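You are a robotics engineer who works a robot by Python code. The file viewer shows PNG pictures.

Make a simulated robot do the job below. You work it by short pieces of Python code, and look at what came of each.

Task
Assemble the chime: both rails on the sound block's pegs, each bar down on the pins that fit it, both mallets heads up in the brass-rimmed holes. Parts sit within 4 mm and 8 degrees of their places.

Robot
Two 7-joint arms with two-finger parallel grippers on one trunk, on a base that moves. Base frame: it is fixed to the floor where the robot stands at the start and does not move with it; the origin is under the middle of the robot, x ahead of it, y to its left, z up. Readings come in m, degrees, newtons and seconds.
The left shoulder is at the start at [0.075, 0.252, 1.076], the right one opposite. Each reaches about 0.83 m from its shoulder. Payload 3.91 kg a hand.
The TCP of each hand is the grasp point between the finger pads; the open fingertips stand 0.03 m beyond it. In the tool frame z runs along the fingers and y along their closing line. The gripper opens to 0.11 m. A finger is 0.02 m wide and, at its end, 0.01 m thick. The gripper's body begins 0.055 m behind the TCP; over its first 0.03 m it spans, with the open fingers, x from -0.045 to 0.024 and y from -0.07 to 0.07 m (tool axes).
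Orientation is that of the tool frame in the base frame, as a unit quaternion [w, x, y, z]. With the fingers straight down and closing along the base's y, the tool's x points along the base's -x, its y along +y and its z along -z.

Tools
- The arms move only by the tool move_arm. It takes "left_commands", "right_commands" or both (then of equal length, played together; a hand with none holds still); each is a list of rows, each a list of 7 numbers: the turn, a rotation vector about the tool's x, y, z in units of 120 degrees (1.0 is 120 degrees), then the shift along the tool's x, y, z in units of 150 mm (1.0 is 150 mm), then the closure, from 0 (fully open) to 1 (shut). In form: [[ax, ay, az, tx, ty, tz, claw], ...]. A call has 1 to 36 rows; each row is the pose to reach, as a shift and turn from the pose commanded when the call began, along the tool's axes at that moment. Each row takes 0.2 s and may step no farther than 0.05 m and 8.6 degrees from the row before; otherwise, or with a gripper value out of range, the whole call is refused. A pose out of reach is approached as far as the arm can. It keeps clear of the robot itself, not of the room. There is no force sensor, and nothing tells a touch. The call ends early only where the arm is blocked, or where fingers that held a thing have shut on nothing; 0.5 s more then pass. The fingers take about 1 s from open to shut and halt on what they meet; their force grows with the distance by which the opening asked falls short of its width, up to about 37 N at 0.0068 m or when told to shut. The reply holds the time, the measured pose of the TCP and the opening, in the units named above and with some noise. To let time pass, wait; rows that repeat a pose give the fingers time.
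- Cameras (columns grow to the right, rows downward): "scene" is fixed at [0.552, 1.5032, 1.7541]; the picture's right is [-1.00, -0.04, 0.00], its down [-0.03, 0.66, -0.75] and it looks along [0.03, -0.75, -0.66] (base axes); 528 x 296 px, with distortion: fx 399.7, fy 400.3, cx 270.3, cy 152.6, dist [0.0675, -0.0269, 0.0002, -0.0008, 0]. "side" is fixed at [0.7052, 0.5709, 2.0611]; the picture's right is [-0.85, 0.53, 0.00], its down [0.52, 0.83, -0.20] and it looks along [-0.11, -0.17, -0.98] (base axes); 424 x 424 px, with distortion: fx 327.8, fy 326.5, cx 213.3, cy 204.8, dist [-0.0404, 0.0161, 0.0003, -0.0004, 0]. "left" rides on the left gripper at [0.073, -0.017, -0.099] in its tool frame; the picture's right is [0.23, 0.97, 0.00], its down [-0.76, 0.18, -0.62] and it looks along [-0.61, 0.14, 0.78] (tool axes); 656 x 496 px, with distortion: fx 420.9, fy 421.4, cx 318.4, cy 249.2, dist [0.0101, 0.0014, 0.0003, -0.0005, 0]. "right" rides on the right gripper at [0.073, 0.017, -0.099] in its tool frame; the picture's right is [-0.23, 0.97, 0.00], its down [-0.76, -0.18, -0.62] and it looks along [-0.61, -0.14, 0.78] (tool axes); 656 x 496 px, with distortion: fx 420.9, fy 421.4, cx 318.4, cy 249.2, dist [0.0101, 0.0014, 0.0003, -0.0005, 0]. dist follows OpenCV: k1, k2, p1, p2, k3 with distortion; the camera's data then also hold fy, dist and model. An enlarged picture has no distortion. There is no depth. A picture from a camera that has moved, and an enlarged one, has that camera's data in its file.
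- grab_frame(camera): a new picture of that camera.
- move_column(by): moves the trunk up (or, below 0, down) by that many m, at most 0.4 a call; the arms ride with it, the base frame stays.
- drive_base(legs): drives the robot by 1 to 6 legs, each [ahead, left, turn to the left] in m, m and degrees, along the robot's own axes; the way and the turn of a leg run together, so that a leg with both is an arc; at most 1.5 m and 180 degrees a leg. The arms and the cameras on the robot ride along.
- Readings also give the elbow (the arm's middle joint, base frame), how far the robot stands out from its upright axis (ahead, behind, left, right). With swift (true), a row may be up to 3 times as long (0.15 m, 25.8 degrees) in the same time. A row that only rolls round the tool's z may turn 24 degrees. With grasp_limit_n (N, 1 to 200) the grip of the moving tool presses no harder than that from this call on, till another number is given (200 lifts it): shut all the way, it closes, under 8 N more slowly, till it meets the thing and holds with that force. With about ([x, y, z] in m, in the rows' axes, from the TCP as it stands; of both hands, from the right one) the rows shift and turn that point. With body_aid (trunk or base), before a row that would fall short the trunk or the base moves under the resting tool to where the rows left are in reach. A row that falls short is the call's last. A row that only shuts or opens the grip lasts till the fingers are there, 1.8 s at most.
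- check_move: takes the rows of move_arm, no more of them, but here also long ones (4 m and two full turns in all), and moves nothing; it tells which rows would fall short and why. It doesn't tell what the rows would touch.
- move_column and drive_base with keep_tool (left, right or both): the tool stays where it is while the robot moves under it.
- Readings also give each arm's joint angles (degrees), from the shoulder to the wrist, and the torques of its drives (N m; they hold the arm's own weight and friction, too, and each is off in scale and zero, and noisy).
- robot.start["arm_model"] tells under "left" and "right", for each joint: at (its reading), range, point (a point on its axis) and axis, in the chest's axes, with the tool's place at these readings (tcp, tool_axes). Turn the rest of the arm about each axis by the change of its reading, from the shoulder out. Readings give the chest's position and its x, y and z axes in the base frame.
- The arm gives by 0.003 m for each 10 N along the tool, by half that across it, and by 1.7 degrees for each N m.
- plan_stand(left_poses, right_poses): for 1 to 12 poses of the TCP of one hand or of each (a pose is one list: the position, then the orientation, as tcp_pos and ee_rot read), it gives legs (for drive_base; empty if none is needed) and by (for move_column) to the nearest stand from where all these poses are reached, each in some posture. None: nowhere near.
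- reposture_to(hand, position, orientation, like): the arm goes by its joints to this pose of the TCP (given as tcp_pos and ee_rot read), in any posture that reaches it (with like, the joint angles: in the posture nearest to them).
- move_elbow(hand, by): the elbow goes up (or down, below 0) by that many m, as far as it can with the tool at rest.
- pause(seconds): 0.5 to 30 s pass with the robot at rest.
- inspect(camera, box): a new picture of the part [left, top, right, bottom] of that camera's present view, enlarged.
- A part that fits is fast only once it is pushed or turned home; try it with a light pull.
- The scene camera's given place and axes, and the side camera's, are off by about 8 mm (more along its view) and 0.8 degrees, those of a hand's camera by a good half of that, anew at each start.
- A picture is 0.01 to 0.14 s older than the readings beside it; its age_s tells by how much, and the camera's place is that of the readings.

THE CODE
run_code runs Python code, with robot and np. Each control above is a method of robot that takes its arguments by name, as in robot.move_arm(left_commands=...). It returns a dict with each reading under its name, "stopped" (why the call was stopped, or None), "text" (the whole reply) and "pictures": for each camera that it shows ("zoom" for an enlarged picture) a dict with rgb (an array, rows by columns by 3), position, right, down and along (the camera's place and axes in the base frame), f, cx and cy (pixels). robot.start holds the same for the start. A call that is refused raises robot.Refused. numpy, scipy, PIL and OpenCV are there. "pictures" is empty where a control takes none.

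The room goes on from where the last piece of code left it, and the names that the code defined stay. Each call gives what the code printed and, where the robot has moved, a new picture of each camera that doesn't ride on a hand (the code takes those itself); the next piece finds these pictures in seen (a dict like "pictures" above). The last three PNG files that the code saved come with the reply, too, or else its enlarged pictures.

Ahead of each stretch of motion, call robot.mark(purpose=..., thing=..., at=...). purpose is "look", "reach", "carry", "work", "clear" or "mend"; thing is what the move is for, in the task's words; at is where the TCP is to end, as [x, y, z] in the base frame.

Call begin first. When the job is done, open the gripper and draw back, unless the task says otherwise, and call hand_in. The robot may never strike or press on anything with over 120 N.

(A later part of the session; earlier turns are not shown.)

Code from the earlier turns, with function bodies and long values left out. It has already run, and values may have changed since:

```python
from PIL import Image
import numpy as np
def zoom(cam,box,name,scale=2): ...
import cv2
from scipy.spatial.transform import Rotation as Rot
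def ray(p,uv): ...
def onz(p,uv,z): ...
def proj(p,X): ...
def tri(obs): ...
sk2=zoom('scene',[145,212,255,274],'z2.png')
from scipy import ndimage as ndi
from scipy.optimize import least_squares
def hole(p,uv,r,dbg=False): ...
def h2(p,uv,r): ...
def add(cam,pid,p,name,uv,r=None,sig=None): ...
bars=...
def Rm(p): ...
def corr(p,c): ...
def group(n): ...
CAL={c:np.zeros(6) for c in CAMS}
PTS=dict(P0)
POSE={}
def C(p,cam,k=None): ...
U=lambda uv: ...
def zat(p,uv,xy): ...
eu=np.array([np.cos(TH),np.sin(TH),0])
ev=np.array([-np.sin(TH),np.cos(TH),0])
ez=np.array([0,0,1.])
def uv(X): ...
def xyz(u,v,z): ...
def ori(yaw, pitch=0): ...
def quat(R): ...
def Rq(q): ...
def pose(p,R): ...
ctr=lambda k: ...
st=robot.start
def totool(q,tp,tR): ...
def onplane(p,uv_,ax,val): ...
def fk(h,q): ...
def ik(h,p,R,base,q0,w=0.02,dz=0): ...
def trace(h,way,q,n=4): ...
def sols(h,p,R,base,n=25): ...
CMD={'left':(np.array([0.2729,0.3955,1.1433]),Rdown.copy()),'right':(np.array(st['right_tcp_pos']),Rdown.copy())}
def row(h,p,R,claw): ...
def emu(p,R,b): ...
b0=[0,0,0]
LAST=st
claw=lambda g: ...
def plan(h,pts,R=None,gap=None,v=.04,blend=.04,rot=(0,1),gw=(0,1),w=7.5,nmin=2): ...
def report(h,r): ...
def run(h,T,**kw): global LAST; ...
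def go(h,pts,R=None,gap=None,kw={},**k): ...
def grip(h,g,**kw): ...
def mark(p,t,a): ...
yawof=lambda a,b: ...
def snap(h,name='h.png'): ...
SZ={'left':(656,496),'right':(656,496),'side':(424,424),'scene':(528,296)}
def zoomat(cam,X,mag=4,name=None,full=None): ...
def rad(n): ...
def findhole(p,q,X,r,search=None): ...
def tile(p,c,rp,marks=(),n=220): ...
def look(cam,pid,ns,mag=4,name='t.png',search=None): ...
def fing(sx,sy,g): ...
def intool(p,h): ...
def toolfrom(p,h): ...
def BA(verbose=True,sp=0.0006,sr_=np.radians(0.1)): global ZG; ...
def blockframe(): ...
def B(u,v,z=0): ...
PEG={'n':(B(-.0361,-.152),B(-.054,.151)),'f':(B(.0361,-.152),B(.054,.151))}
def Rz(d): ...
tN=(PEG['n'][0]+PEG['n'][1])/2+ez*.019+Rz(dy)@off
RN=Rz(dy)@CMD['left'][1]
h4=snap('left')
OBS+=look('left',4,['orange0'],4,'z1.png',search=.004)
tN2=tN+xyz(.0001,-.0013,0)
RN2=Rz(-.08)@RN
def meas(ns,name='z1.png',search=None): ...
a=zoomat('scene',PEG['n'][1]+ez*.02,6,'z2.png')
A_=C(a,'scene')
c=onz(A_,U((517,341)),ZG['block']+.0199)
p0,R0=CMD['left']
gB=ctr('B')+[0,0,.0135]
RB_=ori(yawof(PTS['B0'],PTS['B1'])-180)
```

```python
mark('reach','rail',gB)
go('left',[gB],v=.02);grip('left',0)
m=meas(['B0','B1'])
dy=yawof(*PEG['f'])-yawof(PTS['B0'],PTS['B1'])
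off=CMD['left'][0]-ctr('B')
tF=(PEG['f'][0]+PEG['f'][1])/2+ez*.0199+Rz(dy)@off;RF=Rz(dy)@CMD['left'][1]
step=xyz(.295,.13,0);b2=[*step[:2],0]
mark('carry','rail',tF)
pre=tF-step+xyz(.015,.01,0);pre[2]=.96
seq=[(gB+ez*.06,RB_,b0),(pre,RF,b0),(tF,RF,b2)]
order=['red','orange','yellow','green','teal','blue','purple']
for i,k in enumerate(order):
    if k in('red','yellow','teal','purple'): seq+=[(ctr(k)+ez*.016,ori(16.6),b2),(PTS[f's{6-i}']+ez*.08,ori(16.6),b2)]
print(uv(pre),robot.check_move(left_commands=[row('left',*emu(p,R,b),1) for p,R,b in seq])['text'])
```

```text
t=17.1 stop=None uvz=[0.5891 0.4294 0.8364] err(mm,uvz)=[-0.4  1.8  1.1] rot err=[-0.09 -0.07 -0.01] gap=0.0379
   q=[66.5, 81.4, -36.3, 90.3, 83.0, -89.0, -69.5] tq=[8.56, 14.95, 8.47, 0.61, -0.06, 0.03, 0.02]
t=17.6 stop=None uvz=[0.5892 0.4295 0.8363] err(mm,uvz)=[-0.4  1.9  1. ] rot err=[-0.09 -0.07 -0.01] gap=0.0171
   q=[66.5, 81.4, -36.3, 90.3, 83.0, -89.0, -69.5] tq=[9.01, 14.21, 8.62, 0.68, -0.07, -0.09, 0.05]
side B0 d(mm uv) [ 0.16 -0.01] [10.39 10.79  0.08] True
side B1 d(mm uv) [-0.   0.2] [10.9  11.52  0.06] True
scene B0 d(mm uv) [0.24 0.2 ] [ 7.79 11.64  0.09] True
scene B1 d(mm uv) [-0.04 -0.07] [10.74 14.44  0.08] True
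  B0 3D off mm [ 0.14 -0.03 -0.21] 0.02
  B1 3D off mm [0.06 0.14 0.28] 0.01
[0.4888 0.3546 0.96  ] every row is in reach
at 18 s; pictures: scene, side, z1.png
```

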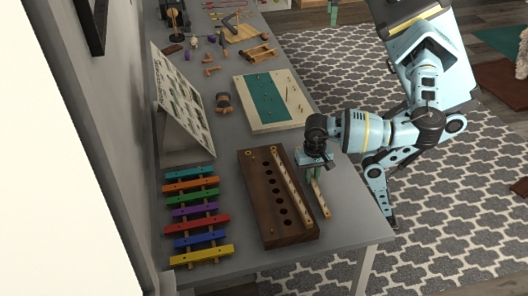

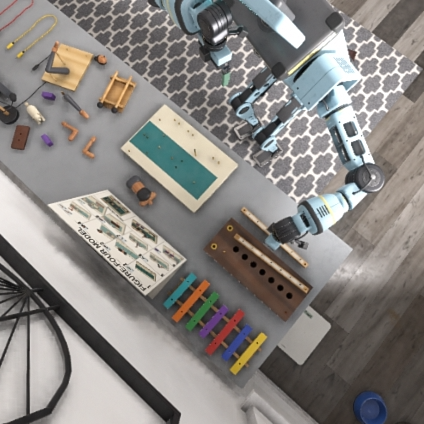

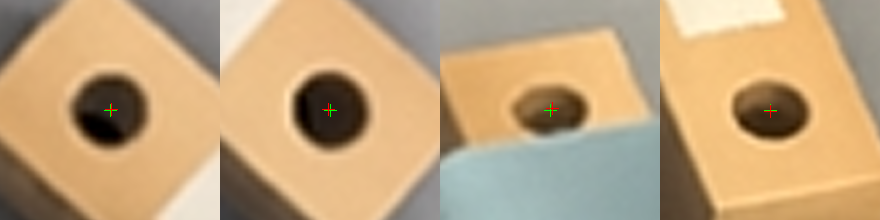

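```python
mark('carry','rail',tF)
go('left',[gB+ez*.06,pre],RF,v=.03,rot=(.3,1))
before=LAST
r=robot.drive_base(legs=[[float(step[0]),float(step[1]),0]]);print(r['text']);LAST=r
for h in('left','right'): print(np.array(r[h+'_tcp_pos'])-before[h+'_tcp_pos'],np.array(r[h+'_tcp_pos'])-CMD[h][0],np.degrees(Rot.from_matrix(Rq(r[h+'_ee_rot'])@CMD[h][1].T).as_rotvec()))
print(step)
h8=snap('left')
```

```text
t=19.8 stop=None uvz=[0.4897 0.3559 0.959 ] err(mm,uvz)=[ 0.9  1.4 -1. ] rot err=[ 0.07 -0.09 -0.14] gap=0.0171
   q=[71.4, 96.5, -29.9, 118.8, 99.1, -96.5, -51.3] tq=[6.18, 12.67, 7.9, -0.84, 0.03, 0.02, 0.1]
time: 22.4
left_tcp_pos: [0.6129, 0.6927, 0.959]
left_ee_rot: [0.0, 0.622, 0.783, 0.001]
left_finger_gap: 0.0171
left_joint angles: [71.4, 96.5, -29.9, 118.9, 99.2, -96.5, -51.3]
left_joint torques: [6.38, 12.57, 8.06, -0.89, -0.13, 0.05, 0.06]
left_elbow: [0.3269, 0.7994, 1.1122]
right_tcp_pos: [0.6104, 0.241, 1.1495]
right_ee_rot: [0.001, 0.0, 1.0, 0.0]
right_finger_gap: 0.11
right_joint angles: [143.4, 4.8, -66.3, 93.9, -64.5, 112.1, -81.2]
right_joint torques: [14.45, 2.17, 8.47, -2.31, -0.06, 0.02, -0.02]
right_elbow: [0.6272, -0.0409, 1.2138]
trunk travel left (down, up): [-0.338, 0.176]
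robot x, y, heading: [0.2465, 0.2132, -0.1]
stands out: [0.45, 0.309, 0.652, 0.321]
chest position: [0.3044, 0.2119, 1.0858]
chest axes: [[0.8533, 0.0002, -0.5214], [-0.0001, 1.0, 0.0003], [0.5214, -0.0002, 0.8533]]
[0.2453 0.2117 0.    ] [ 0.2457  0.2133 -0.001 ] [ 0.0898 -0.0712 -0.138 ]
[0.2469 0.2125 0.0012] [0.2469 0.2126 0.0012] [ 0.     -0.1146  0.    ]
[0.2456 0.2089 0.    ]
at 22 s; pictures: scene, side, h.png
```

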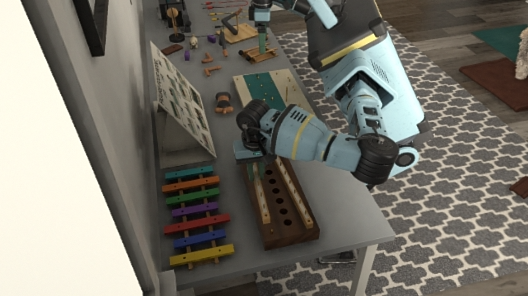

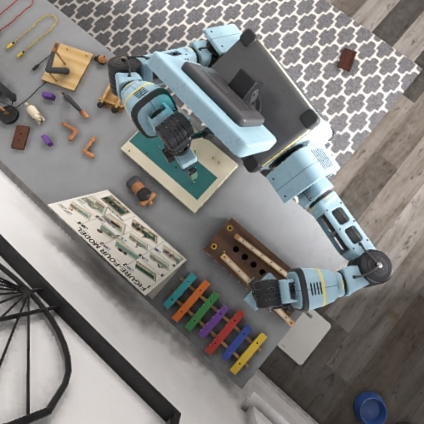

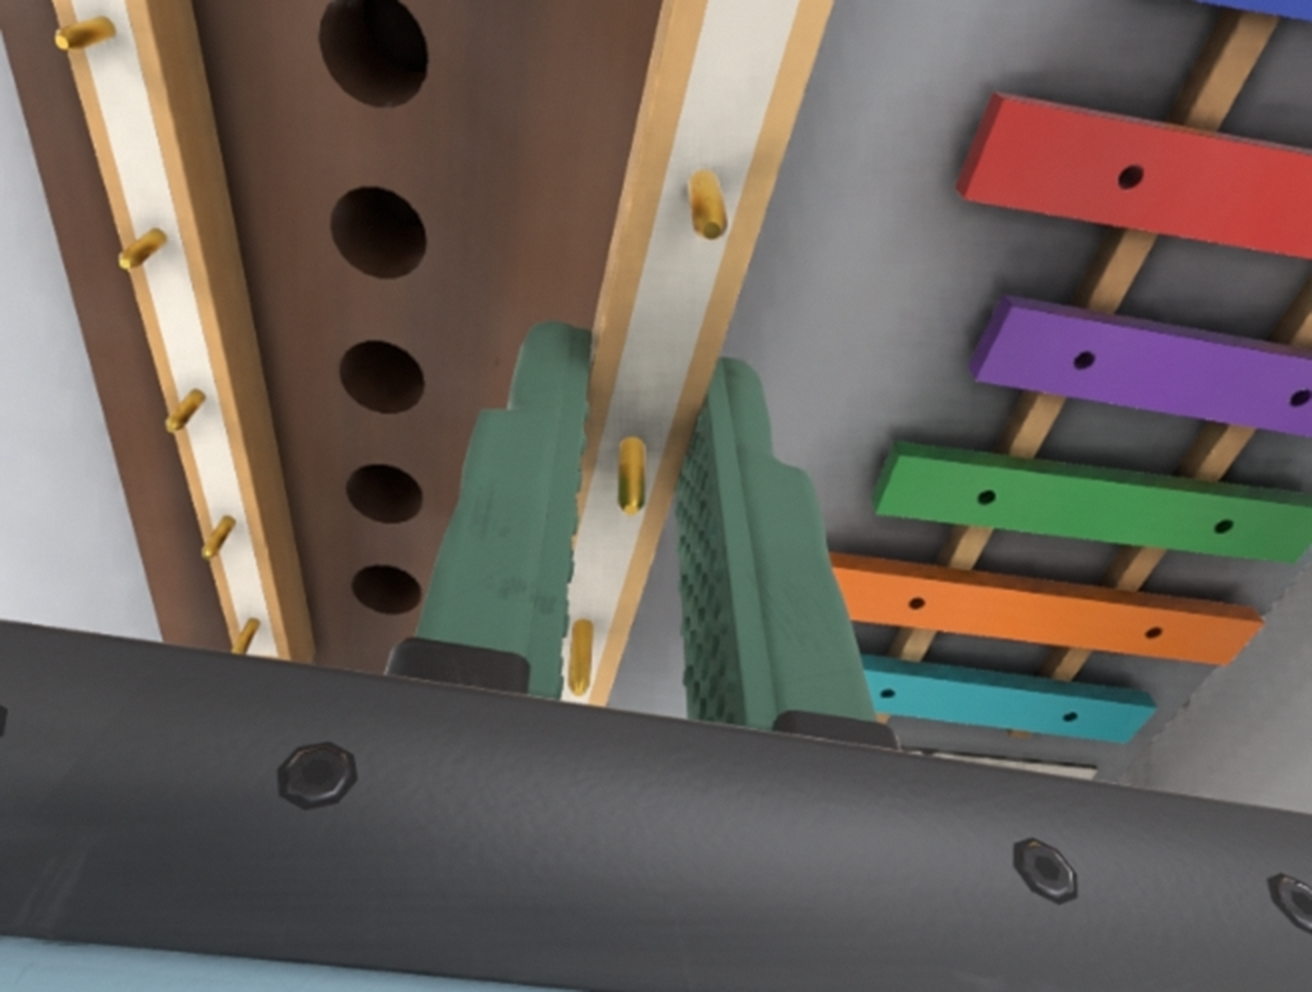

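```python
sh=np.array([.2458,.2120,0])
for h in CMD: CMD[h]=(CMD[h][0]+sh,CMD[h][1])
b2=[*sh[:2],0]
OBS+=look('left',8,['s2','s3','s4','red0','purple0','green0','green1','orange0','orange1','teal0','teal1'],3,'z1.png')
BA()
bo,bu,bv=blockframe()
PEG={'n':(B(-.0360,-.152),B(-.054,.151)),'f':(B(.0360,-.152),B(.054,.151))}
for n in['pn0','pf0','pn1','pf1','mh0','mh1']: print(n,np.array([(PTS[n]-bo)@bu,(PTS[n]-bo)@bv,PTS[n][2]-bo[2]])*1e3)
dy=yawof(*PEG['f'])-yawof(PTS['B0'],PTS['B1'])
off=gB-ctr('B')
tF=(PEG['f'][0]+PEG['f'][1])/2+ez*.0199+Rz(dy)@off;RF=Rz(dy)@RB_
PTS['F0'],PTS['F1']=[p+ez*.0199+CMD['left'][0]-tF for p in PEG['f']]
m=meas(['F0','F1'],search=.005)
```

```text
left s2 d(mm uv) [-0.01  0.07] [105.15 133.88   0.25] True
left s3 d(mm uv) [-0.01 -0.06] [127.67 154.89   0.24] True
left s4 d(mm uv) [ 0.03 -0.21] [153.22 189.83   0.34] False
left red0 d(mm uv) [-0.79 -0.54] [30.6  42.95  0.11] True
left purple0 d(mm uv) [-0.75 -0.34] [25.02 34.68  0.11] True
left green0 d(mm uv) [-0.64 -0.32] [20.44 29.17  0.13] True
left green1 d(mm uv) [-1.14 -0.32] [17.87 31.51  0.16] True
left orange0 d(mm uv) [-0.63 -0.28] [17.19 25.8   0.11] True
left orange1 d(mm uv) [-0.99 -0.3 ] [15.16 26.64  0.14] True
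left teal0 d(mm uv) [-0.51 -0.4 ] [13.83 23.    0.14] True
left teal1 d(mm uv) [-0.77 -0.36] [13.09 23.34  0.12] True
rms 7.45193097981165 {'pinh': 0.0153, 'step': 0.1385, 'fw': 0.0097, 'fd': 0.0006, 'fz': 0.0268}
side [-0.0013  0.0066  0.0005  0.0039 -0.0027  0.0028] +- [0.0023 0.0023 0.0022 0.0018 0.0018 0.0017]
scene [ 0.0006  0.0044  0.0023 -0.0059  0.007   0.0058] +- [0.0019 0.0015 0.0019 0.0006 0.0014 0.0013]
left [ 0.0004 -0.0007  0.0014  0.0065 -0.0011  0.0035] +- [0.0003 0.0011 0.0015 0.0014 0.0017 0.0015]
right [-0.  0.  0. -0.  0. -0.] +- [0.0027 0.0028 0.0049 0.0044 0.0044 0.0044]
pose 2 [ 0.0003  0.0009  0.0002 -0.0008 -0.0008  0.0022]
pose 3 [ 0.0001 -0.0006  0.0007  0.0016 -0.0006  0.0001]
pose 4 [-0.0048 -0.0211 -0.0065 -0.      0.0207  0.084 ]
pose 8 [ 0.0007  0.0008  0.0006  0.0018 -0.0012 -0.0021]
{'bar': (0.8196, 0.0019), 'block': (0.8478, 0.0018), 'peg': (0.8636, 0.0018), 'rail': (0.822, 0.0018)}
 big side None s4 [0.5509 1.1145]
 big scene None s4 [-0.2209  1.1682]
 big left 3 Bt4 [0.2171 2.8461]
 big left 4 Bb5 [ -5.7424 -30.0908]
 big left 4 Bt5 [ -5.5955 -30.9561]
 big left 4 Bb4 [ -0.3683 -13.9096]
 big left 4 Bt4 [  0.8515 -11.5797]
 big left 4 Bb3 [ 3.7312 -3.1285]
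 big left 4 Bt3 [ 5.2604 -0.1447]
 big left 4 Bb2 [7.0415 3.6975]
 big left 4 Bt2 [8.4175 7.307 ]
 big left 4 s4 [-7.9294 54.0267]
 big left 4 s3 [-1.3173 46.2338]
pn0 [ -35.9779 -152.2536   15.8008]
pf0 [  36.2314 -152.1839   15.8008]
pn1 [-54.2902 150.6502  15.8008]
pf1 [ 53.6456 150.9172  15.8008]
mh0 [ -44.9684 -194.4498   -0.    ]
mh1 [  45.2145 -194.2731   -0.    ]
side F0 d(mm uv) [2.86 0.41] [12.21 12.6   0.07] True
side F1 d(mm uv) [2.8  0.45] [12.52 13.63  0.09] True
scene F0 d(mm uv) [-4.06  8.  ] [ 8.61 28.26  0.82] False
scene F1 d(mm uv) [3.15 1.25] [12.64 16.65  0.08] True
  F1 3D off mm [ 2.88  0.63 -0.78] 0.12
at 22 s; pictures: z1.png
```

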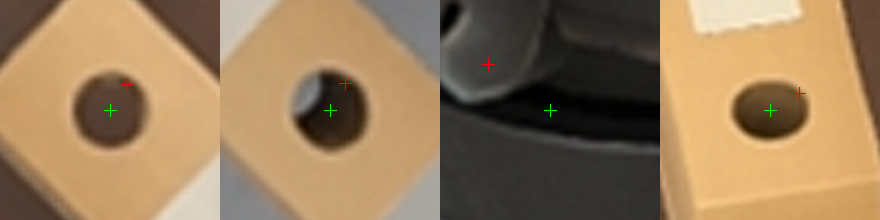

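```python
OBS=[(o[0],o[1],o[2],o[3][:2]+str(int(o[3][2])-1),o[4],o[5]) if o[1]==4 and o[3][0]=='B' else o for o in OBS];POSE[4]=np.zeros(6)
BA()
bo,bu,bv=blockframe()
PEG={'n':(B(-.0360,-.152),B(-.054,.151)),'f':(B(.0360,-.152),B(.054,.151))}
for n in['pn0','pf0','pn1','pf1','mh0','mh1']: print(n,np.array([(PTS[n]-bo)@bu,(PTS[n]-bo)@bv,PTS[n][2]-bo[2]])*1e3)
dy=yawof(*PEG['f'])-yawof(PTS['B0'],PTS['B1'])
off=gB-ctr('B')
tF=(PEG['f'][0]+PEG['f'][1])/2+ez*.0199+Rz(dy)@off;RF=Rz(dy)@RB_
PTS['F0'],PTS['F1']=[p+ez*.0199+CMD['left'][0]-tF for p in PEG['f']]
m=meas(['F0','F1'],search=.005)
```

```text
rms 0.6416735618465831 {'pinh': 0.0152, 'step': 0.1387, 'fw': 0.0097, 'fd': 0.0005, 'fz': 0.0268}
side [-0.0006  0.0031  0.002   0.0008 -0.0029  0.0019] +- [0.0023 0.0021 0.0022 0.0017 0.0018 0.0015]
scene [ 0.005   0.0046  0.0027 -0.0063  0.0041  0.0072] +- [0.0017 0.0015 0.0018 0.0006 0.0013 0.0012]
left [ 0.0008 -0.0005  0.0016  0.0079 -0.0038  0.0008] +- [0.0003 0.0011 0.0015 0.0012 0.0015 0.0013]
right [-0. -0.  0. -0. -0. -0.] +- [0.0027 0.0028 0.0049 0.0044 0.0044 0.0044]
pose 2 [-0.0001  0.0004  0.0001 -0.0007 -0.0004  0.0024]
pose 3 [-0.0004 -0.0012  0.0008  0.0017 -0.0007 -0.0004]
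pose 4 [-0.0002  0.0006 -0.0005  0.0016 -0.0002  0.0004]
pose 8 [ 0.0001  0.     -0.0002 -0.      0.0009  0.0001]
{'bar': (0.8196, 0.0018), 'block': (0.8471, 0.0018), 'peg': (0.8628, 0.0018), 'rail': (0.821, 0.0018)}
pn0 [ -35.8955 -151.9798   15.7555]
pf0 [  36.2515 -152.0788   15.7555]
pn1 [-54.1711 150.8658  15.7555]
pf1 [ 53.7077 150.9704  15.7555]
mh0 [ -44.8838 -194.2539    0.    ]
mh1 [  45.2306 -194.1836    0.    ]
side F0 d(mm uv) [2.26 0.28] [12.2  12.58  0.07] True
side F1 d(mm uv) [2.31 0.51] [12.5  13.58  0.1 ] True
scene F0 d(mm uv) [-5.06  7.68] [ 8.76 25.14  0.78] False
scene F1 d(mm uv) [2.47 0.98] [12.64 16.68  0.08] True
  F1 3D off mm [ 2.34  0.62 -0.44] 0.04
at 22 s; pictures: z1.png
```

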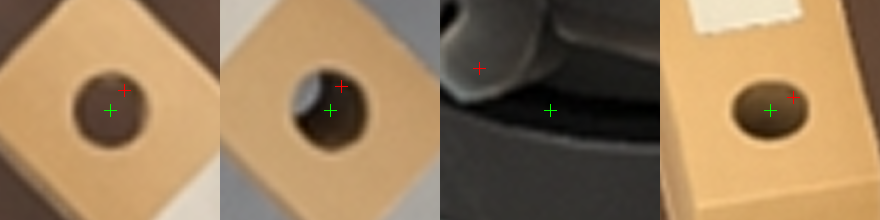

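```python
tF=tF-xyz(.0023,.0005,-.0004)
mark('carry','rail',tF)
go('left',[tF+ez*.04,tF+ez*.021],RF,v=.02,blend=.015)
PTS['F0'],PTS['F1']=[p+ez*(.0199+.021) for p in PEG['f']]
m=meas(['F0','F1'])
```

```text
t=23.8 stop=None uvz=[0.7695 0.4747 0.9011] err(mm,uvz)=[ 3.   0.6 -1.5] rot err=[ 0.07 -0.09 -0.12] gap=0.0171
   q=[67.3, 99.6, -37.9, 124.9, 95.3, -84.2, -48.0] tq=[5.55, 13.07, 7.93, -0.5, -0.1, -0.01, 0.06]
side F0 d(mm uv) [2.01 0.45] [11.67 12.02  0.08] True
side F1 d(mm uv) [1.93 0.22] [11.99 12.72  0.08] True
scene F0 d(mm uv) [6.15 3.17] [16.34 22.57  0.74] False
scene F1 d(mm uv) [1.95 1.12] [12.34 15.77  0.07] True
  F1 3D off mm [ 1.83  0.44 -0.88] 0.05
at 24 s; pictures: scene, side, z1.png
```

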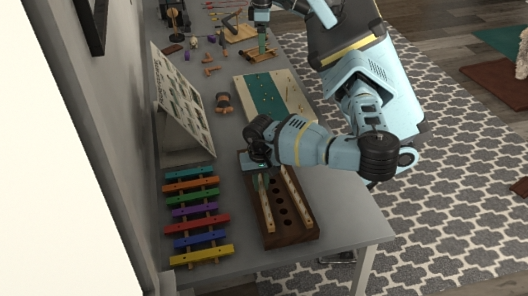

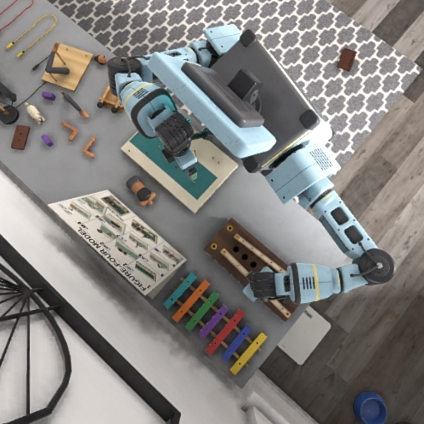

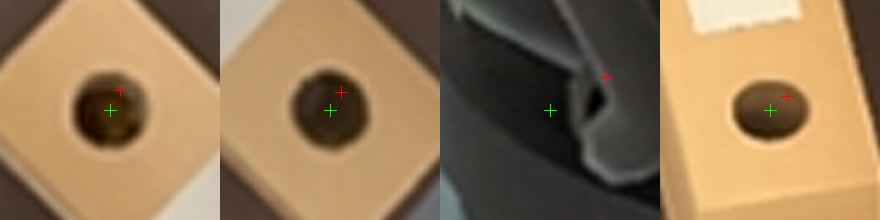

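```python
tF=tF-xyz(.0019,.0004,0)
mark('carry','rail',tF)
go('left',[tF+ez*.018],RF,v=.005)
PTS['F0'],PTS['F1']=[p+ez*(.0199+.0172) for p in PEG['f']]
o1=look('side',None,['F0','F1'],6,'z1.png');D=np.array([onz(C(o[2],'side'),o[4],PTS[o[3]][2])-PTS[o[3]] for o in o1])
if len(D)==2 and np.abs(D).max()<.0009:
    tF=tF-D.mean(0)*.7
    go('left',[tF+ez*.001],v=.006)
    PTS['F0'],PTS['F1']=[p+ez*(.0199) for p in PEG['f']]
m=meas(['F0','F1'])
```

```text
t=24.5 stop=None uvz=[0.7682 0.4742 0.8985] err(mm,uvz)=[ 3.6  0.6 -1.1] rot err=[ 0.07 -0.09 -0.12] gap=0.0171
   q=[67.1, 99.9, -38.3, 125.5, 95.1, -83.6, -47.7] tq=[5.43, 12.98, 7.83, -0.66, -0.1, -0.02, 0.07]
side F0 d(mm uv) [-0.26 -0.44] [11.39 12.08  0.09] True
side F1 d(mm uv) [-0.17 -0.13] [11.84 12.61  0.06] True
t=25.8 stop=None uvz=[0.7678 0.4749 0.881 ] err(mm,uvz)=[ 3.   1.  -1.6] rot err=[ 0.    0.   -0.12] gap=0.0171
   q=[65.7, 99.7, -40.2, 125.4, 93.2, -80.9, -47.6] tq=[5.29, 13.13, 7.57, -0.67, 0.04, 0.0, 0.05]
side F0 d(mm uv) [-0.39  0.04] [11.28 11.75  0.06] True
side F1 d(mm uv) [-0.41  0.42] [11.83 12.5   0.06] True
scene F0 d(mm uv) [4.38 4.66] [16.1  22.12  0.85] False
scene F1 d(mm uv) [-0.48 -0.05] [12.34 15.39  0.09] True
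  F1 3D off mm [-0.38  0.31  0.48] 0.0
at 26 s; pictures: scene, side, z1.png
```

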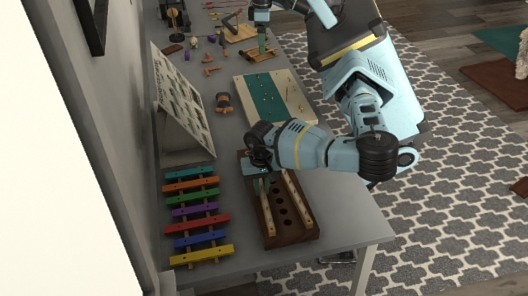

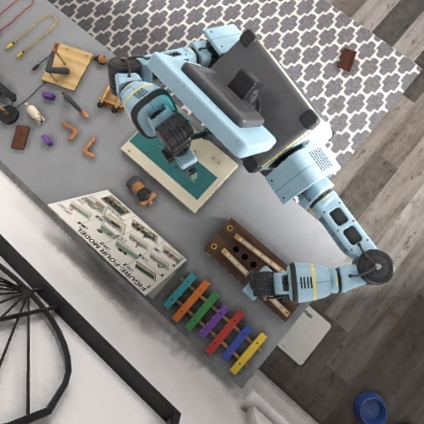

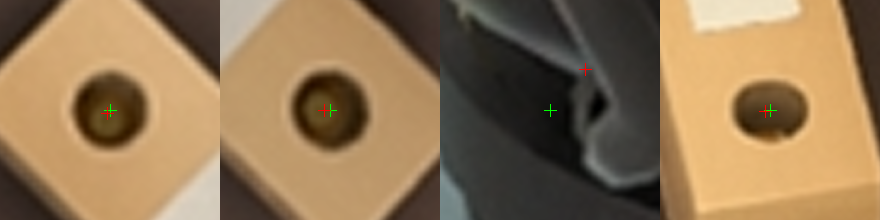

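```python
Sc=C(st['pictures']['scene'],'scene')
def onu(p,px,u): o,d=ray(p,px);return o+d*(u-o@eu)/(d@eu)
print('wall frame',uv(onu(Sc,(104,55),1.06)),'table back edge',uv(onz(C(sk2,'scene'),U((150,330)),.801)))
mark('work','rail',tF-ez*.004)
go('left',[tF-ez*.004],v=.003)
m=meas(['F1'])
CMD['left']=(CMD['left'][0]+xyz(.003,.0007,-.001),CMD['left'][1])
p0,R0=CMD['left']
mark('clear','rail',p0+ez*.06)
run('left',[(p0+ez*.003,R0,.03),(p0+ez*.004,R0,.04)])
def barpose(k): return ctr(k)+ez*.015,ori(yawof(PTS[k+'0'],PTS[k+'1']))
g,Rg=barpose('red')
mark('reach','red bar',g)
go('left',[p0+ez*.075,g+ez*.12,g+ez*.04],Rg,v=.03,blend=.03,rot=(.19,.95),w=8.3)
PTS['E0'],PTS['E1']=[p+ez*(.0199) for p in PEG['n']]
m=meas(['F0','F1','E0','E1'])
o=look('left',9,['red0','red1','blue0','blue1','purple0','purple1'],3,'z2.png')
h9=snap('left')
```

```text
wall frame [1.06   0.6512 1.4381] table back edge [1.0826 0.5544 0.801 ]
t=26.3 stop=None uvz=[0.7678 0.4749 0.8809] err(mm,uvz)=[3.  1.  3.3] rot err=[ 0.07 -0.09 -0.12] gap=0.0171
   q=[65.6, 99.6, -40.2, 125.3, 93.2, -80.8, -47.7] tq=[2.27, 9.72, 4.54, -0.55, -0.2, 0.09, 0.07]
side F1 d(mm uv) [-0.4   0.19] [11.76 12.47  0.06] True
scene F1 d(mm uv) [-0.31  0.47] [12.42 15.37  0.1 ] True
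  F1 3D off mm [-0.39  0.26 -0.29] 0.02
t=27.0 stop=None uvz=[0.7669 0.475  0.8789] err(mm,uvz)=[-0.9  0.5 -1.7] rot err=[ 0.07 -0.09 -0.12] gap=0.0401
   q=[65.5, 99.8, -40.3, 125.5, 93.2, -80.5, -47.6] tq=[5.93, 13.14, 7.79, -0.32, -0.08, -0.02, 0.1]
t=30.7 stop=None uvz=[0.9717 0.5124 0.875 ] err(mm,uvz)=[-0.6 -0.4  0.4] rot err=[ 0.21 -0.15  0.06] gap=0.0401
   q=[91.7, 62.5, -45.2, 72.0, 71.3, -102.3, 18.7] tq=[13.1, 8.32, 7.57, 2.38, 0.02, 0.03, 0.08]
side F0 d(mm uv) [-0.39 -0.09] [11.43 11.76  0.09] True
side F1 d(mm uv) [0.17 3.68] [13.14 25.69  1.35] False
side E0 d(mm uv) [0.53 0.04] [11.34 11.59  0.1 ] True
side E1 d(mm uv) [-6.98 -5.36] [13.58 20.25  1.45] False
scene F0 d(mm uv) [ 4.72 -6.13] [16.2  18.77  2.08] False
scene F1 d(mm uv) [-0.3   0.46] [12.22 15.49  0.1 ] True
scene E0 d(mm uv) [ 0.48 -0.06] [ 8.28 12.58  0.13] True
scene E1 d(mm uv) [0.69 0.37] [11.91 15.29  0.08] True
  E0 3D off mm [0.52 0.05 0.1 ] 0.02
left red0 d(mm uv) [ 0.67 -1.09] [48.45 58.14  0.25] False
left red1 d(mm uv) [ 2.39 -0.72] [31.71 40.93  0.15] True
left blue0 d(mm uv) [ 1.33 -0.02] [51.91 65.39  0.26] False
left blue1 d(mm uv) [ 5.86 -1.15] [39.82 52.79  3.23] False
left purple0 d(mm uv) [ 1.38 -1.22] [57.78 73.4   0.27] False
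left purple1 d(mm uv) [ 2.05 -1.36] [36.11 47.9   0.17] True
at 31 s; pictures: scene, side, z1.png, z2.png, h.png
```

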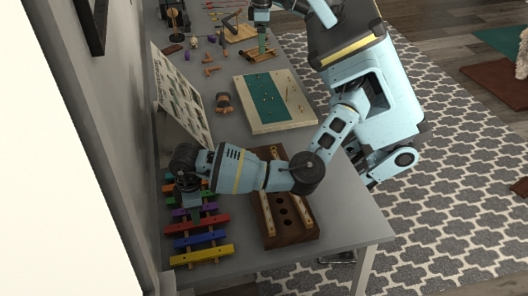

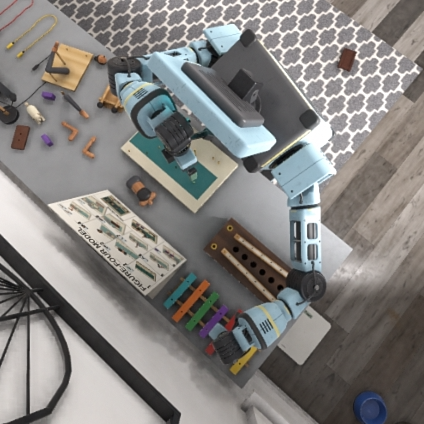

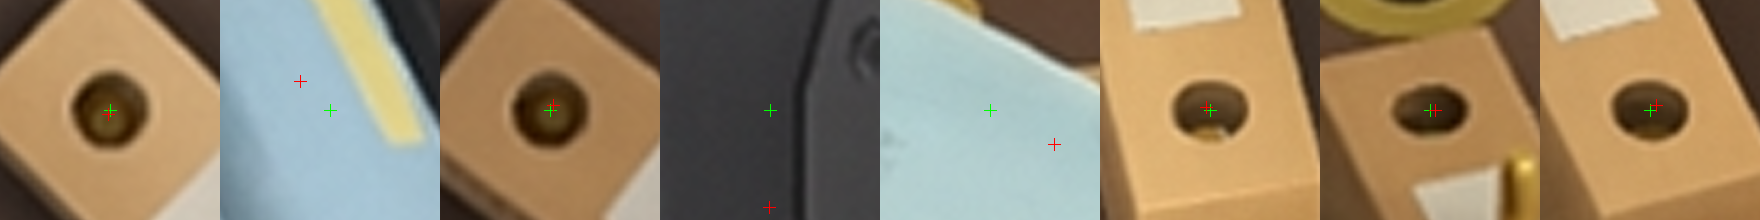

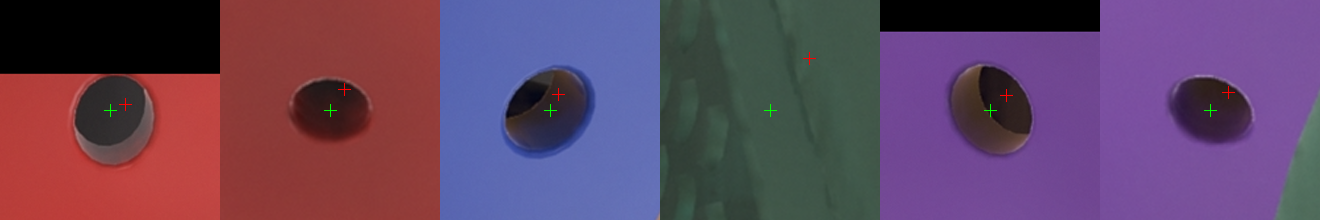

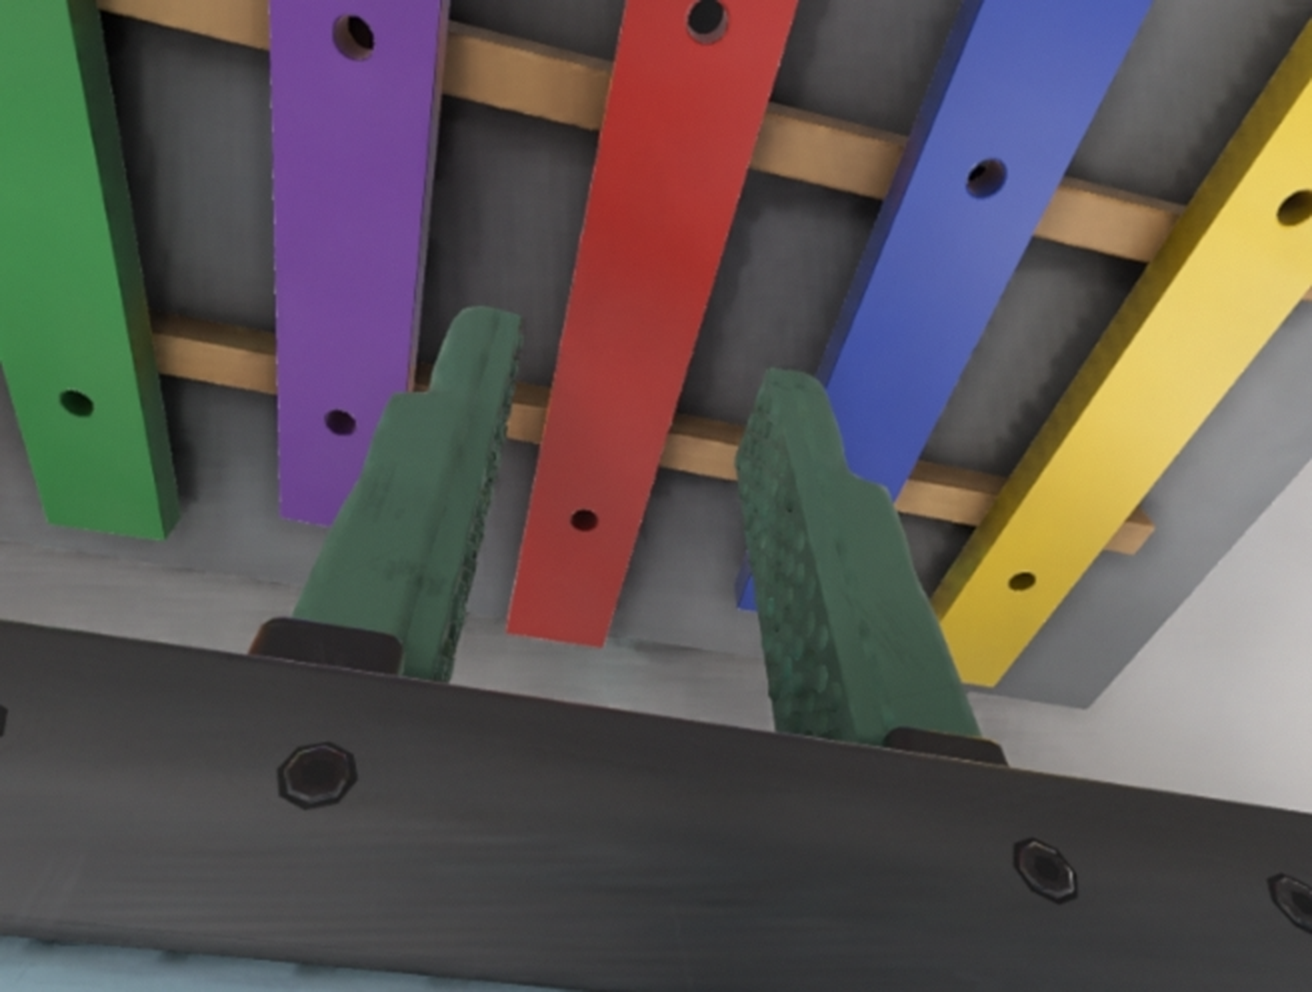

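```python
def circfit(p,q,X,r,search=.003,e1=None,e2=None,fitr=False):
    e1=eu if e1 is None else e1;e2=ev if e2 is None else e2
    rp=r*p['f']/((X-q['position'])@q['along']);sg=max(.7,rp*.04)
    im=[ndi.gaussian_filter(np.sqrt(p['rgb'][...,k].astype(float)+4),sg) for k in range(3)]
    th=np.linspace(0,2*np.pi,72,endpoint=False);ring=np.outer(np.cos(th),e1)+np.outer(np.sin(th),e2);dr=r*sg*1.3/rp
    def sc(D):
        D=np.atleast_2d(D);c=X+D[:,:1]*e1+D[:,1:2]*e2;rr=r+(D[:,2] if D.shape[1]>2 else np.zeros(len(D)));v=[]
        for s in(-1,1):
            P=proj(q,c[:,None]+ring[None]*(rr+s*dr)[:,None,None]);v.append(np.array([ndi.map_coordinates(i,[P[...,1],P[...,0]],order=1,mode='nearest') for i in im]))
        return np.sqrt(np.linalg.norm(v[1]-v[0],axis=0)).mean(1)
    g=np.arange(-search,search+1e-9,min(dr*.8,search/8));G=np.stack(np.meshgrid(g,g),-1).reshape(-1,2);S=sc(G);x=G[S.argmax()]
    from scipy.optimize import minimize
    if fitr: x=np.r_[x,0]
    m=minimize(lambda a:-sc(a)[0],x,method='Nelder-Mead',options=dict(initial_simplex=np.vstack([x,x+np.eye(len(x))*dr*.5]),xatol=1e-6,fatol=1e-6))
    Y=X+m.x[0]*e1+m.x[1]*e2;r2=r+(m.x[2] if fitr else 0)
    return Y,r2,-m.fun,proj(q,Y+ring*r2),rp
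RAD={'bar':.0032,'s':.012,'mh':.0056,'rail':.0037}
def rad(n): return RAD['s'] if n[0]=='s' and n[1].isdigit() else RAD['mh'] if n.startswith('mh') else RAD['bar'] if (n[:-1] in bars or n[0]=='H') else RAD['rail']
def look2(cam,pid,ns,mag=3,name='t.png',search=.003,fitr=False,thr=.75,P=None,quiet=False):
    P=P or PTS;full=robot.grab_frame(camera=cam)['pictures'][cam];out=[];tiles=[]
    for n in ns:
        c=proj(C(full,cam),P[n]);W,H=SZ[cam]
        if not(0<c[0]<W and -5<c[1]<H): continue
        p=zoomat(cam,P[n],mag,full=full);q=C(p,cam)
        Y,r2,s,ringp,rp=circfit(p,q,P[n],rad(n),search,fitr=fitr);h=proj(q,Y)
        if not quiet: print(cam,n,np.round(uv(Y-P[n])[:2]*1e3,2),'r',round(r2*1e3,2),'score',round(s,2))
        t=tile(p,h,rp,[],160);k=160/(6*rp)
        for a in ringp[::3]: cv2.circle(t,tuple(int(round(z)) for z in (a-h)*k+80),0,(0,255,0) if s>thr else (255,255,255),1)
        tiles.append(t)
        if s>thr: out.append((cam,pid,p,n,h,.5))
    if tiles and name: Image.fromarray(np.hstack(tiles)).save(name)
    global TILES;TILES=tiles
    return out
o=look2('left',9,['red0','red1','blue0','purple0','purple1','green1','yellow0','yellow1'],3,'z1.png',fitr=True,search=.004)
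```

```text
left red0 [ 1.3  -0.61] r 3.18 score 1.75
left red1 [ 2.41 -0.71] r 3.16 score 1.63
left blue0 [ 1.42 -0.  ] r 3.47 score 1.79
left purple0 [ 1.46 -1.23] r 3.27 score 1.76
left purple1 [ 2.06 -1.26] r 3.13 score 1.76
left green1 [ 2.1  -1.59] r 3.07 score 1.86
left yellow0 [1.3  0.27] r 3.21 score 1.76
left yellow1 [2.29 0.25] r 3.14 score 1.78
at 31 s; pictures: z1.png
```

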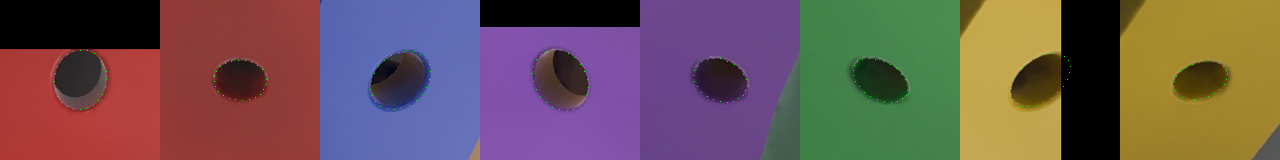

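```python
OBS+=[(*a[:5],1.) for a in o];BA();bo,bu,bv=blockframe()
g,Rg=barpose('red');print(uv(g))
mark('reach','red bar',g)
go('left',[g],Rg,v=.02);grip('left',0)
o=look2('left',10,['red0','red1','blue0','purple0','purple1','green1','yellow1'],3,'z1.png',search=.004)
h10=snap('left')
```

```text
rms 0.6402780304617111 {'pinh': 0.0152, 'step': 0.1387, 'fw': 0.0097, 'fd': 0.0005, 'fz': 0.0269}
side [-0.0006  0.0024  0.0015  0.0005 -0.0031  0.003 ] +- [0.0022 0.0021 0.002  0.0016 0.0018 0.0012]
scene [ 0.0042  0.0042  0.0024 -0.0064  0.0045  0.0082] +- [0.0014 0.0015 0.0016 0.0006 0.0011 0.001 ]
left [ 0.001  -0.0006  0.0016  0.0077 -0.0045  0.0016] +- [0.0002 0.0011 0.0014 0.0012 0.0012 0.0011]
right [-0. -0.  0. -0.  0. -0.] +- [0.0028 0.0028 0.005  0.0044 0.0044 0.0044]
pose 3 [-0.0002 -0.0011  0.0007  0.0017 -0.0006 -0.0004]
pose 4 [-0.0001  0.0009 -0.0006  0.0012  0.0001  0.0007]
pose 8 [ 0.0003  0.0005 -0.0003 -0.0001  0.001   0.0003]
pose 9 [ 0.0004 -0.001   0.0004  0.0007  0.0002 -0.0001]
{'bar': (0.82, 0.0018), 'block': (0.8473, 0.0018), 'peg': (0.863, 0.0018), 'rail': (0.8211, 0.0018)}
 big left 3 Bt4 [-0.1531  2.411 ]
[0.9726 0.5123 0.835 ]
t=31.7 stop=None uvz=[0.9725 0.5105 0.8336] err(mm,uvz)=[-0.2 -1.8 -1.4] rot err=[ 0.23 -0.03 -0.21] gap=0.0401
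   q=[87.0, 62.1, -45.4, 71.4, 70.9, -97.3, 18.3] tq=[12.97, 9.7, 7.71, 2.44, 0.05, 0.01, 0.1]
t=32.5 stop=None uvz=[0.9725 0.5105 0.8337] err(mm,uvz)=[-0.2 -1.8 -1.3] rot err=[ 0.23 -0.03 -0.21] gap=0.0253
   q=[87.0, 62.2, -45.4, 71.4, 70.9, -97.3, 18.4] tq=[13.17, 9.5, 7.42, 1.97, -0.06, -0.13, 0.06]
left red0 [0.54 0.36] r 3.2 score 1.7
left red1 [-0.2   0.33] r 3.2 score 1.8
left blue0 [ 0.45 -0.34] r 3.2 score 1.82
left purple0 [0.45 0.67] r 3.2 score 1.79
left purple1 [-0.11  0.75] r 3.2 score 1.85
left yellow1 [-0.15 -0.5 ] r 3.2 score 1.83
at 33 s; pictures: scene, side, z1.png, h.png
```

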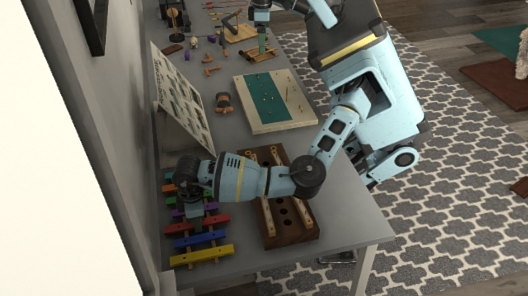

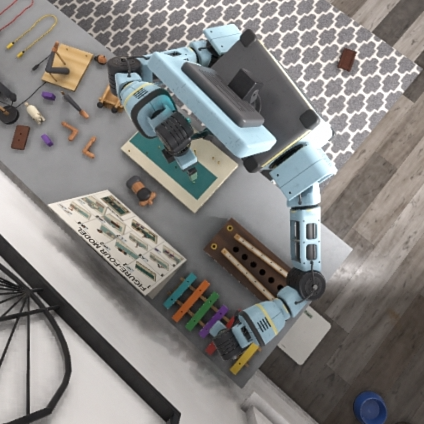

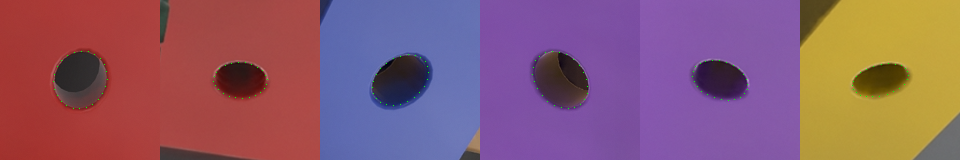

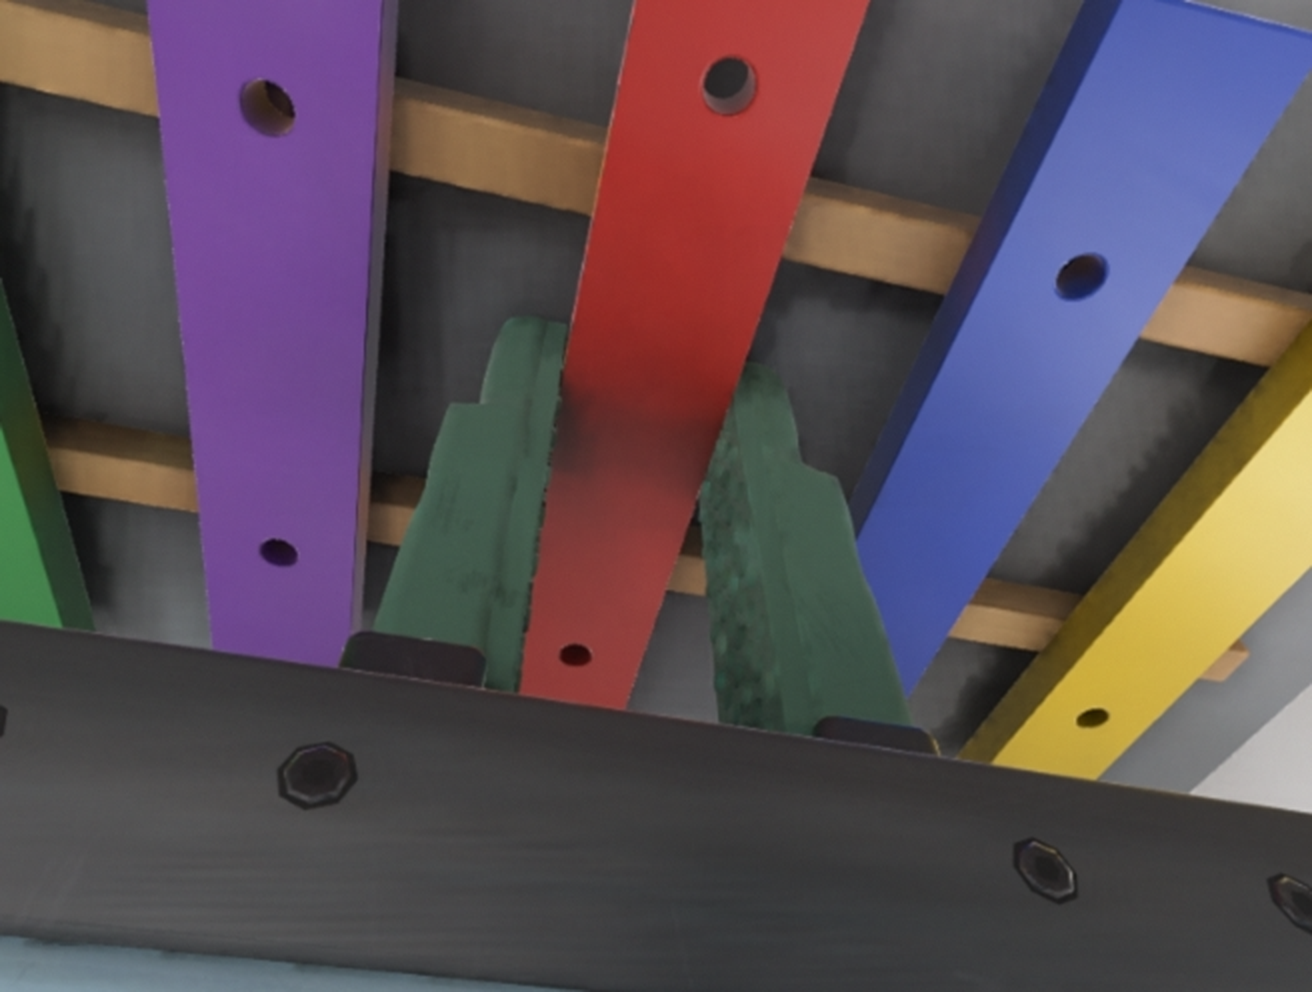

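```python
PEG={'n':(B(-.0360,-.152),B(-.054,.151)),'f':(B(.0360,-.152),B(.054,.151))}
PTS['E0']=PEG['n'][0]+xyz(.0005,.00005,.02);PTS['E1']=PEG['n'][1]+xyz(.0005,.0003,.02)
PTS['F0']=PEG['f'][0]+xyz(-.0004,-.0001,.02);PTS['F1']=PEG['f'][1]+xyz(-.0004,.00026,.02)
def pin(rl,k): return PTS[rl+'0']+(PTS[rl+'1']-PTS[rl+'0'])*(.5+(k-3)*.1387)
def posefit(obs,cam='left',P=None):
    P=P or PTS
    def f(c): return np.concatenate([(proj(corr(o[2],CAL[cam]+c),P[o[3]])-o[4])/(o[2]['f']/1250) for o in obs]+[c/np.array([.001]*3+[.002]*3)])
    s=least_squares(f,np.zeros(6),x_scale=1e-3,loss='soft_l1',f_scale=2);print('posefit',np.round(s.x*1e3,2),'res',np.round(np.abs(s.fun[:-6]).max(),2) if obs else None);return s.x
def inhand(k,o):
    """holes of the gripped bar in the camera's frame: rays cut at the bar's level, scaled to its known hole spacing"""
    oo={a[3]:a for a in o};H=[]
    c=posefit([a for a in o if a[3][:-1]!=k])
    for j in '01':
        q=corr(oo[k+j][2],CAL['left']+c);H.append(Rm(q).T@(onz(q,oo[k+j][4],ZG['bar'])-q['position']))
    H=np.array(H);L=.105-.005*order.index(k);print('spacing',np.linalg.norm(H[1]-H[0]));return H*L/np.linalg.norm(H[1]-H[0])
HC=inhand('red',o)
def target(k):
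    i=6-order.index(k);a,b=pin('E',i),pin('F',i);return (a+b)/2+ez*(.008+.015),ori(yawof(a,b))
def carry(k,bias=np.zeros(3)):
    t,Rt=target(k);t=t+bias;p0=CMD['left'][0];mark('carry',k+' bar',t)
    go('left',[[p0[0],p0[1],.945],[t[0],t[1],.95],t+ez*.021],Rt,v=.035,blend=.06,rot=(.3,.8))
carry('red')
h11=snap('left')
q=C(h11,'left');PTS['H0'],PTS['H1']=HC@Rm(q).T+q['position']
o=look2('left',11,['H0','H1','s5','s4','s3','E1','F1'],3,'z1.png')
o2=look2('scene',None,['H0','H1'],6,'z2.png');o3=look2('side',None,['H0','H1'],6,None);h11=snap('left')
```

```text
posefit [-0.06  0.09 -1.24  1.09 -0.78  0.26] res 0.47
spacing 0.10492289325634134
t=35.6 stop=None uvz=[0.7259 0.6012 0.9115] err(mm,uvz)=[1.5 0.6 0.2] rot err=[ 0.23 -0.03 -0.15] gap=0.0253
   q=[84.9, 118.5, -63.2, 119.2, 101.5, -76.7, 19.8] tq=[1.18, 10.17, 8.02, -1.64, -0.14, 0.0, 0.11]
left H0 [ 0.03 -0.04] r 3.2 score 1.68
left H1 [ 0.08 -0.03] r 3.2 score 2.04
left s5 [-0.38  1.23] r 12.0 score 2.38
left s4 [-0.35  0.97] r 12.0 score 2.32
left E1 [-0.41  1.47] r 3.7 score 1.74
left F1 [-0.28  1.54] r 3.7 score 1.46
scene H0 [ 0.77 -0.99] r 3.2 score 2.15
scene H1 [ 0.44 -1.21] r 3.2 score 2.16
side H0 [ 0.74 -1.04] r 3.2 score 1.45
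side H1 [ 0.6  -1.03] r 3.2 score 1.4
at 36 s; pictures: scene, side, z1.png, z2.png, h.png
```

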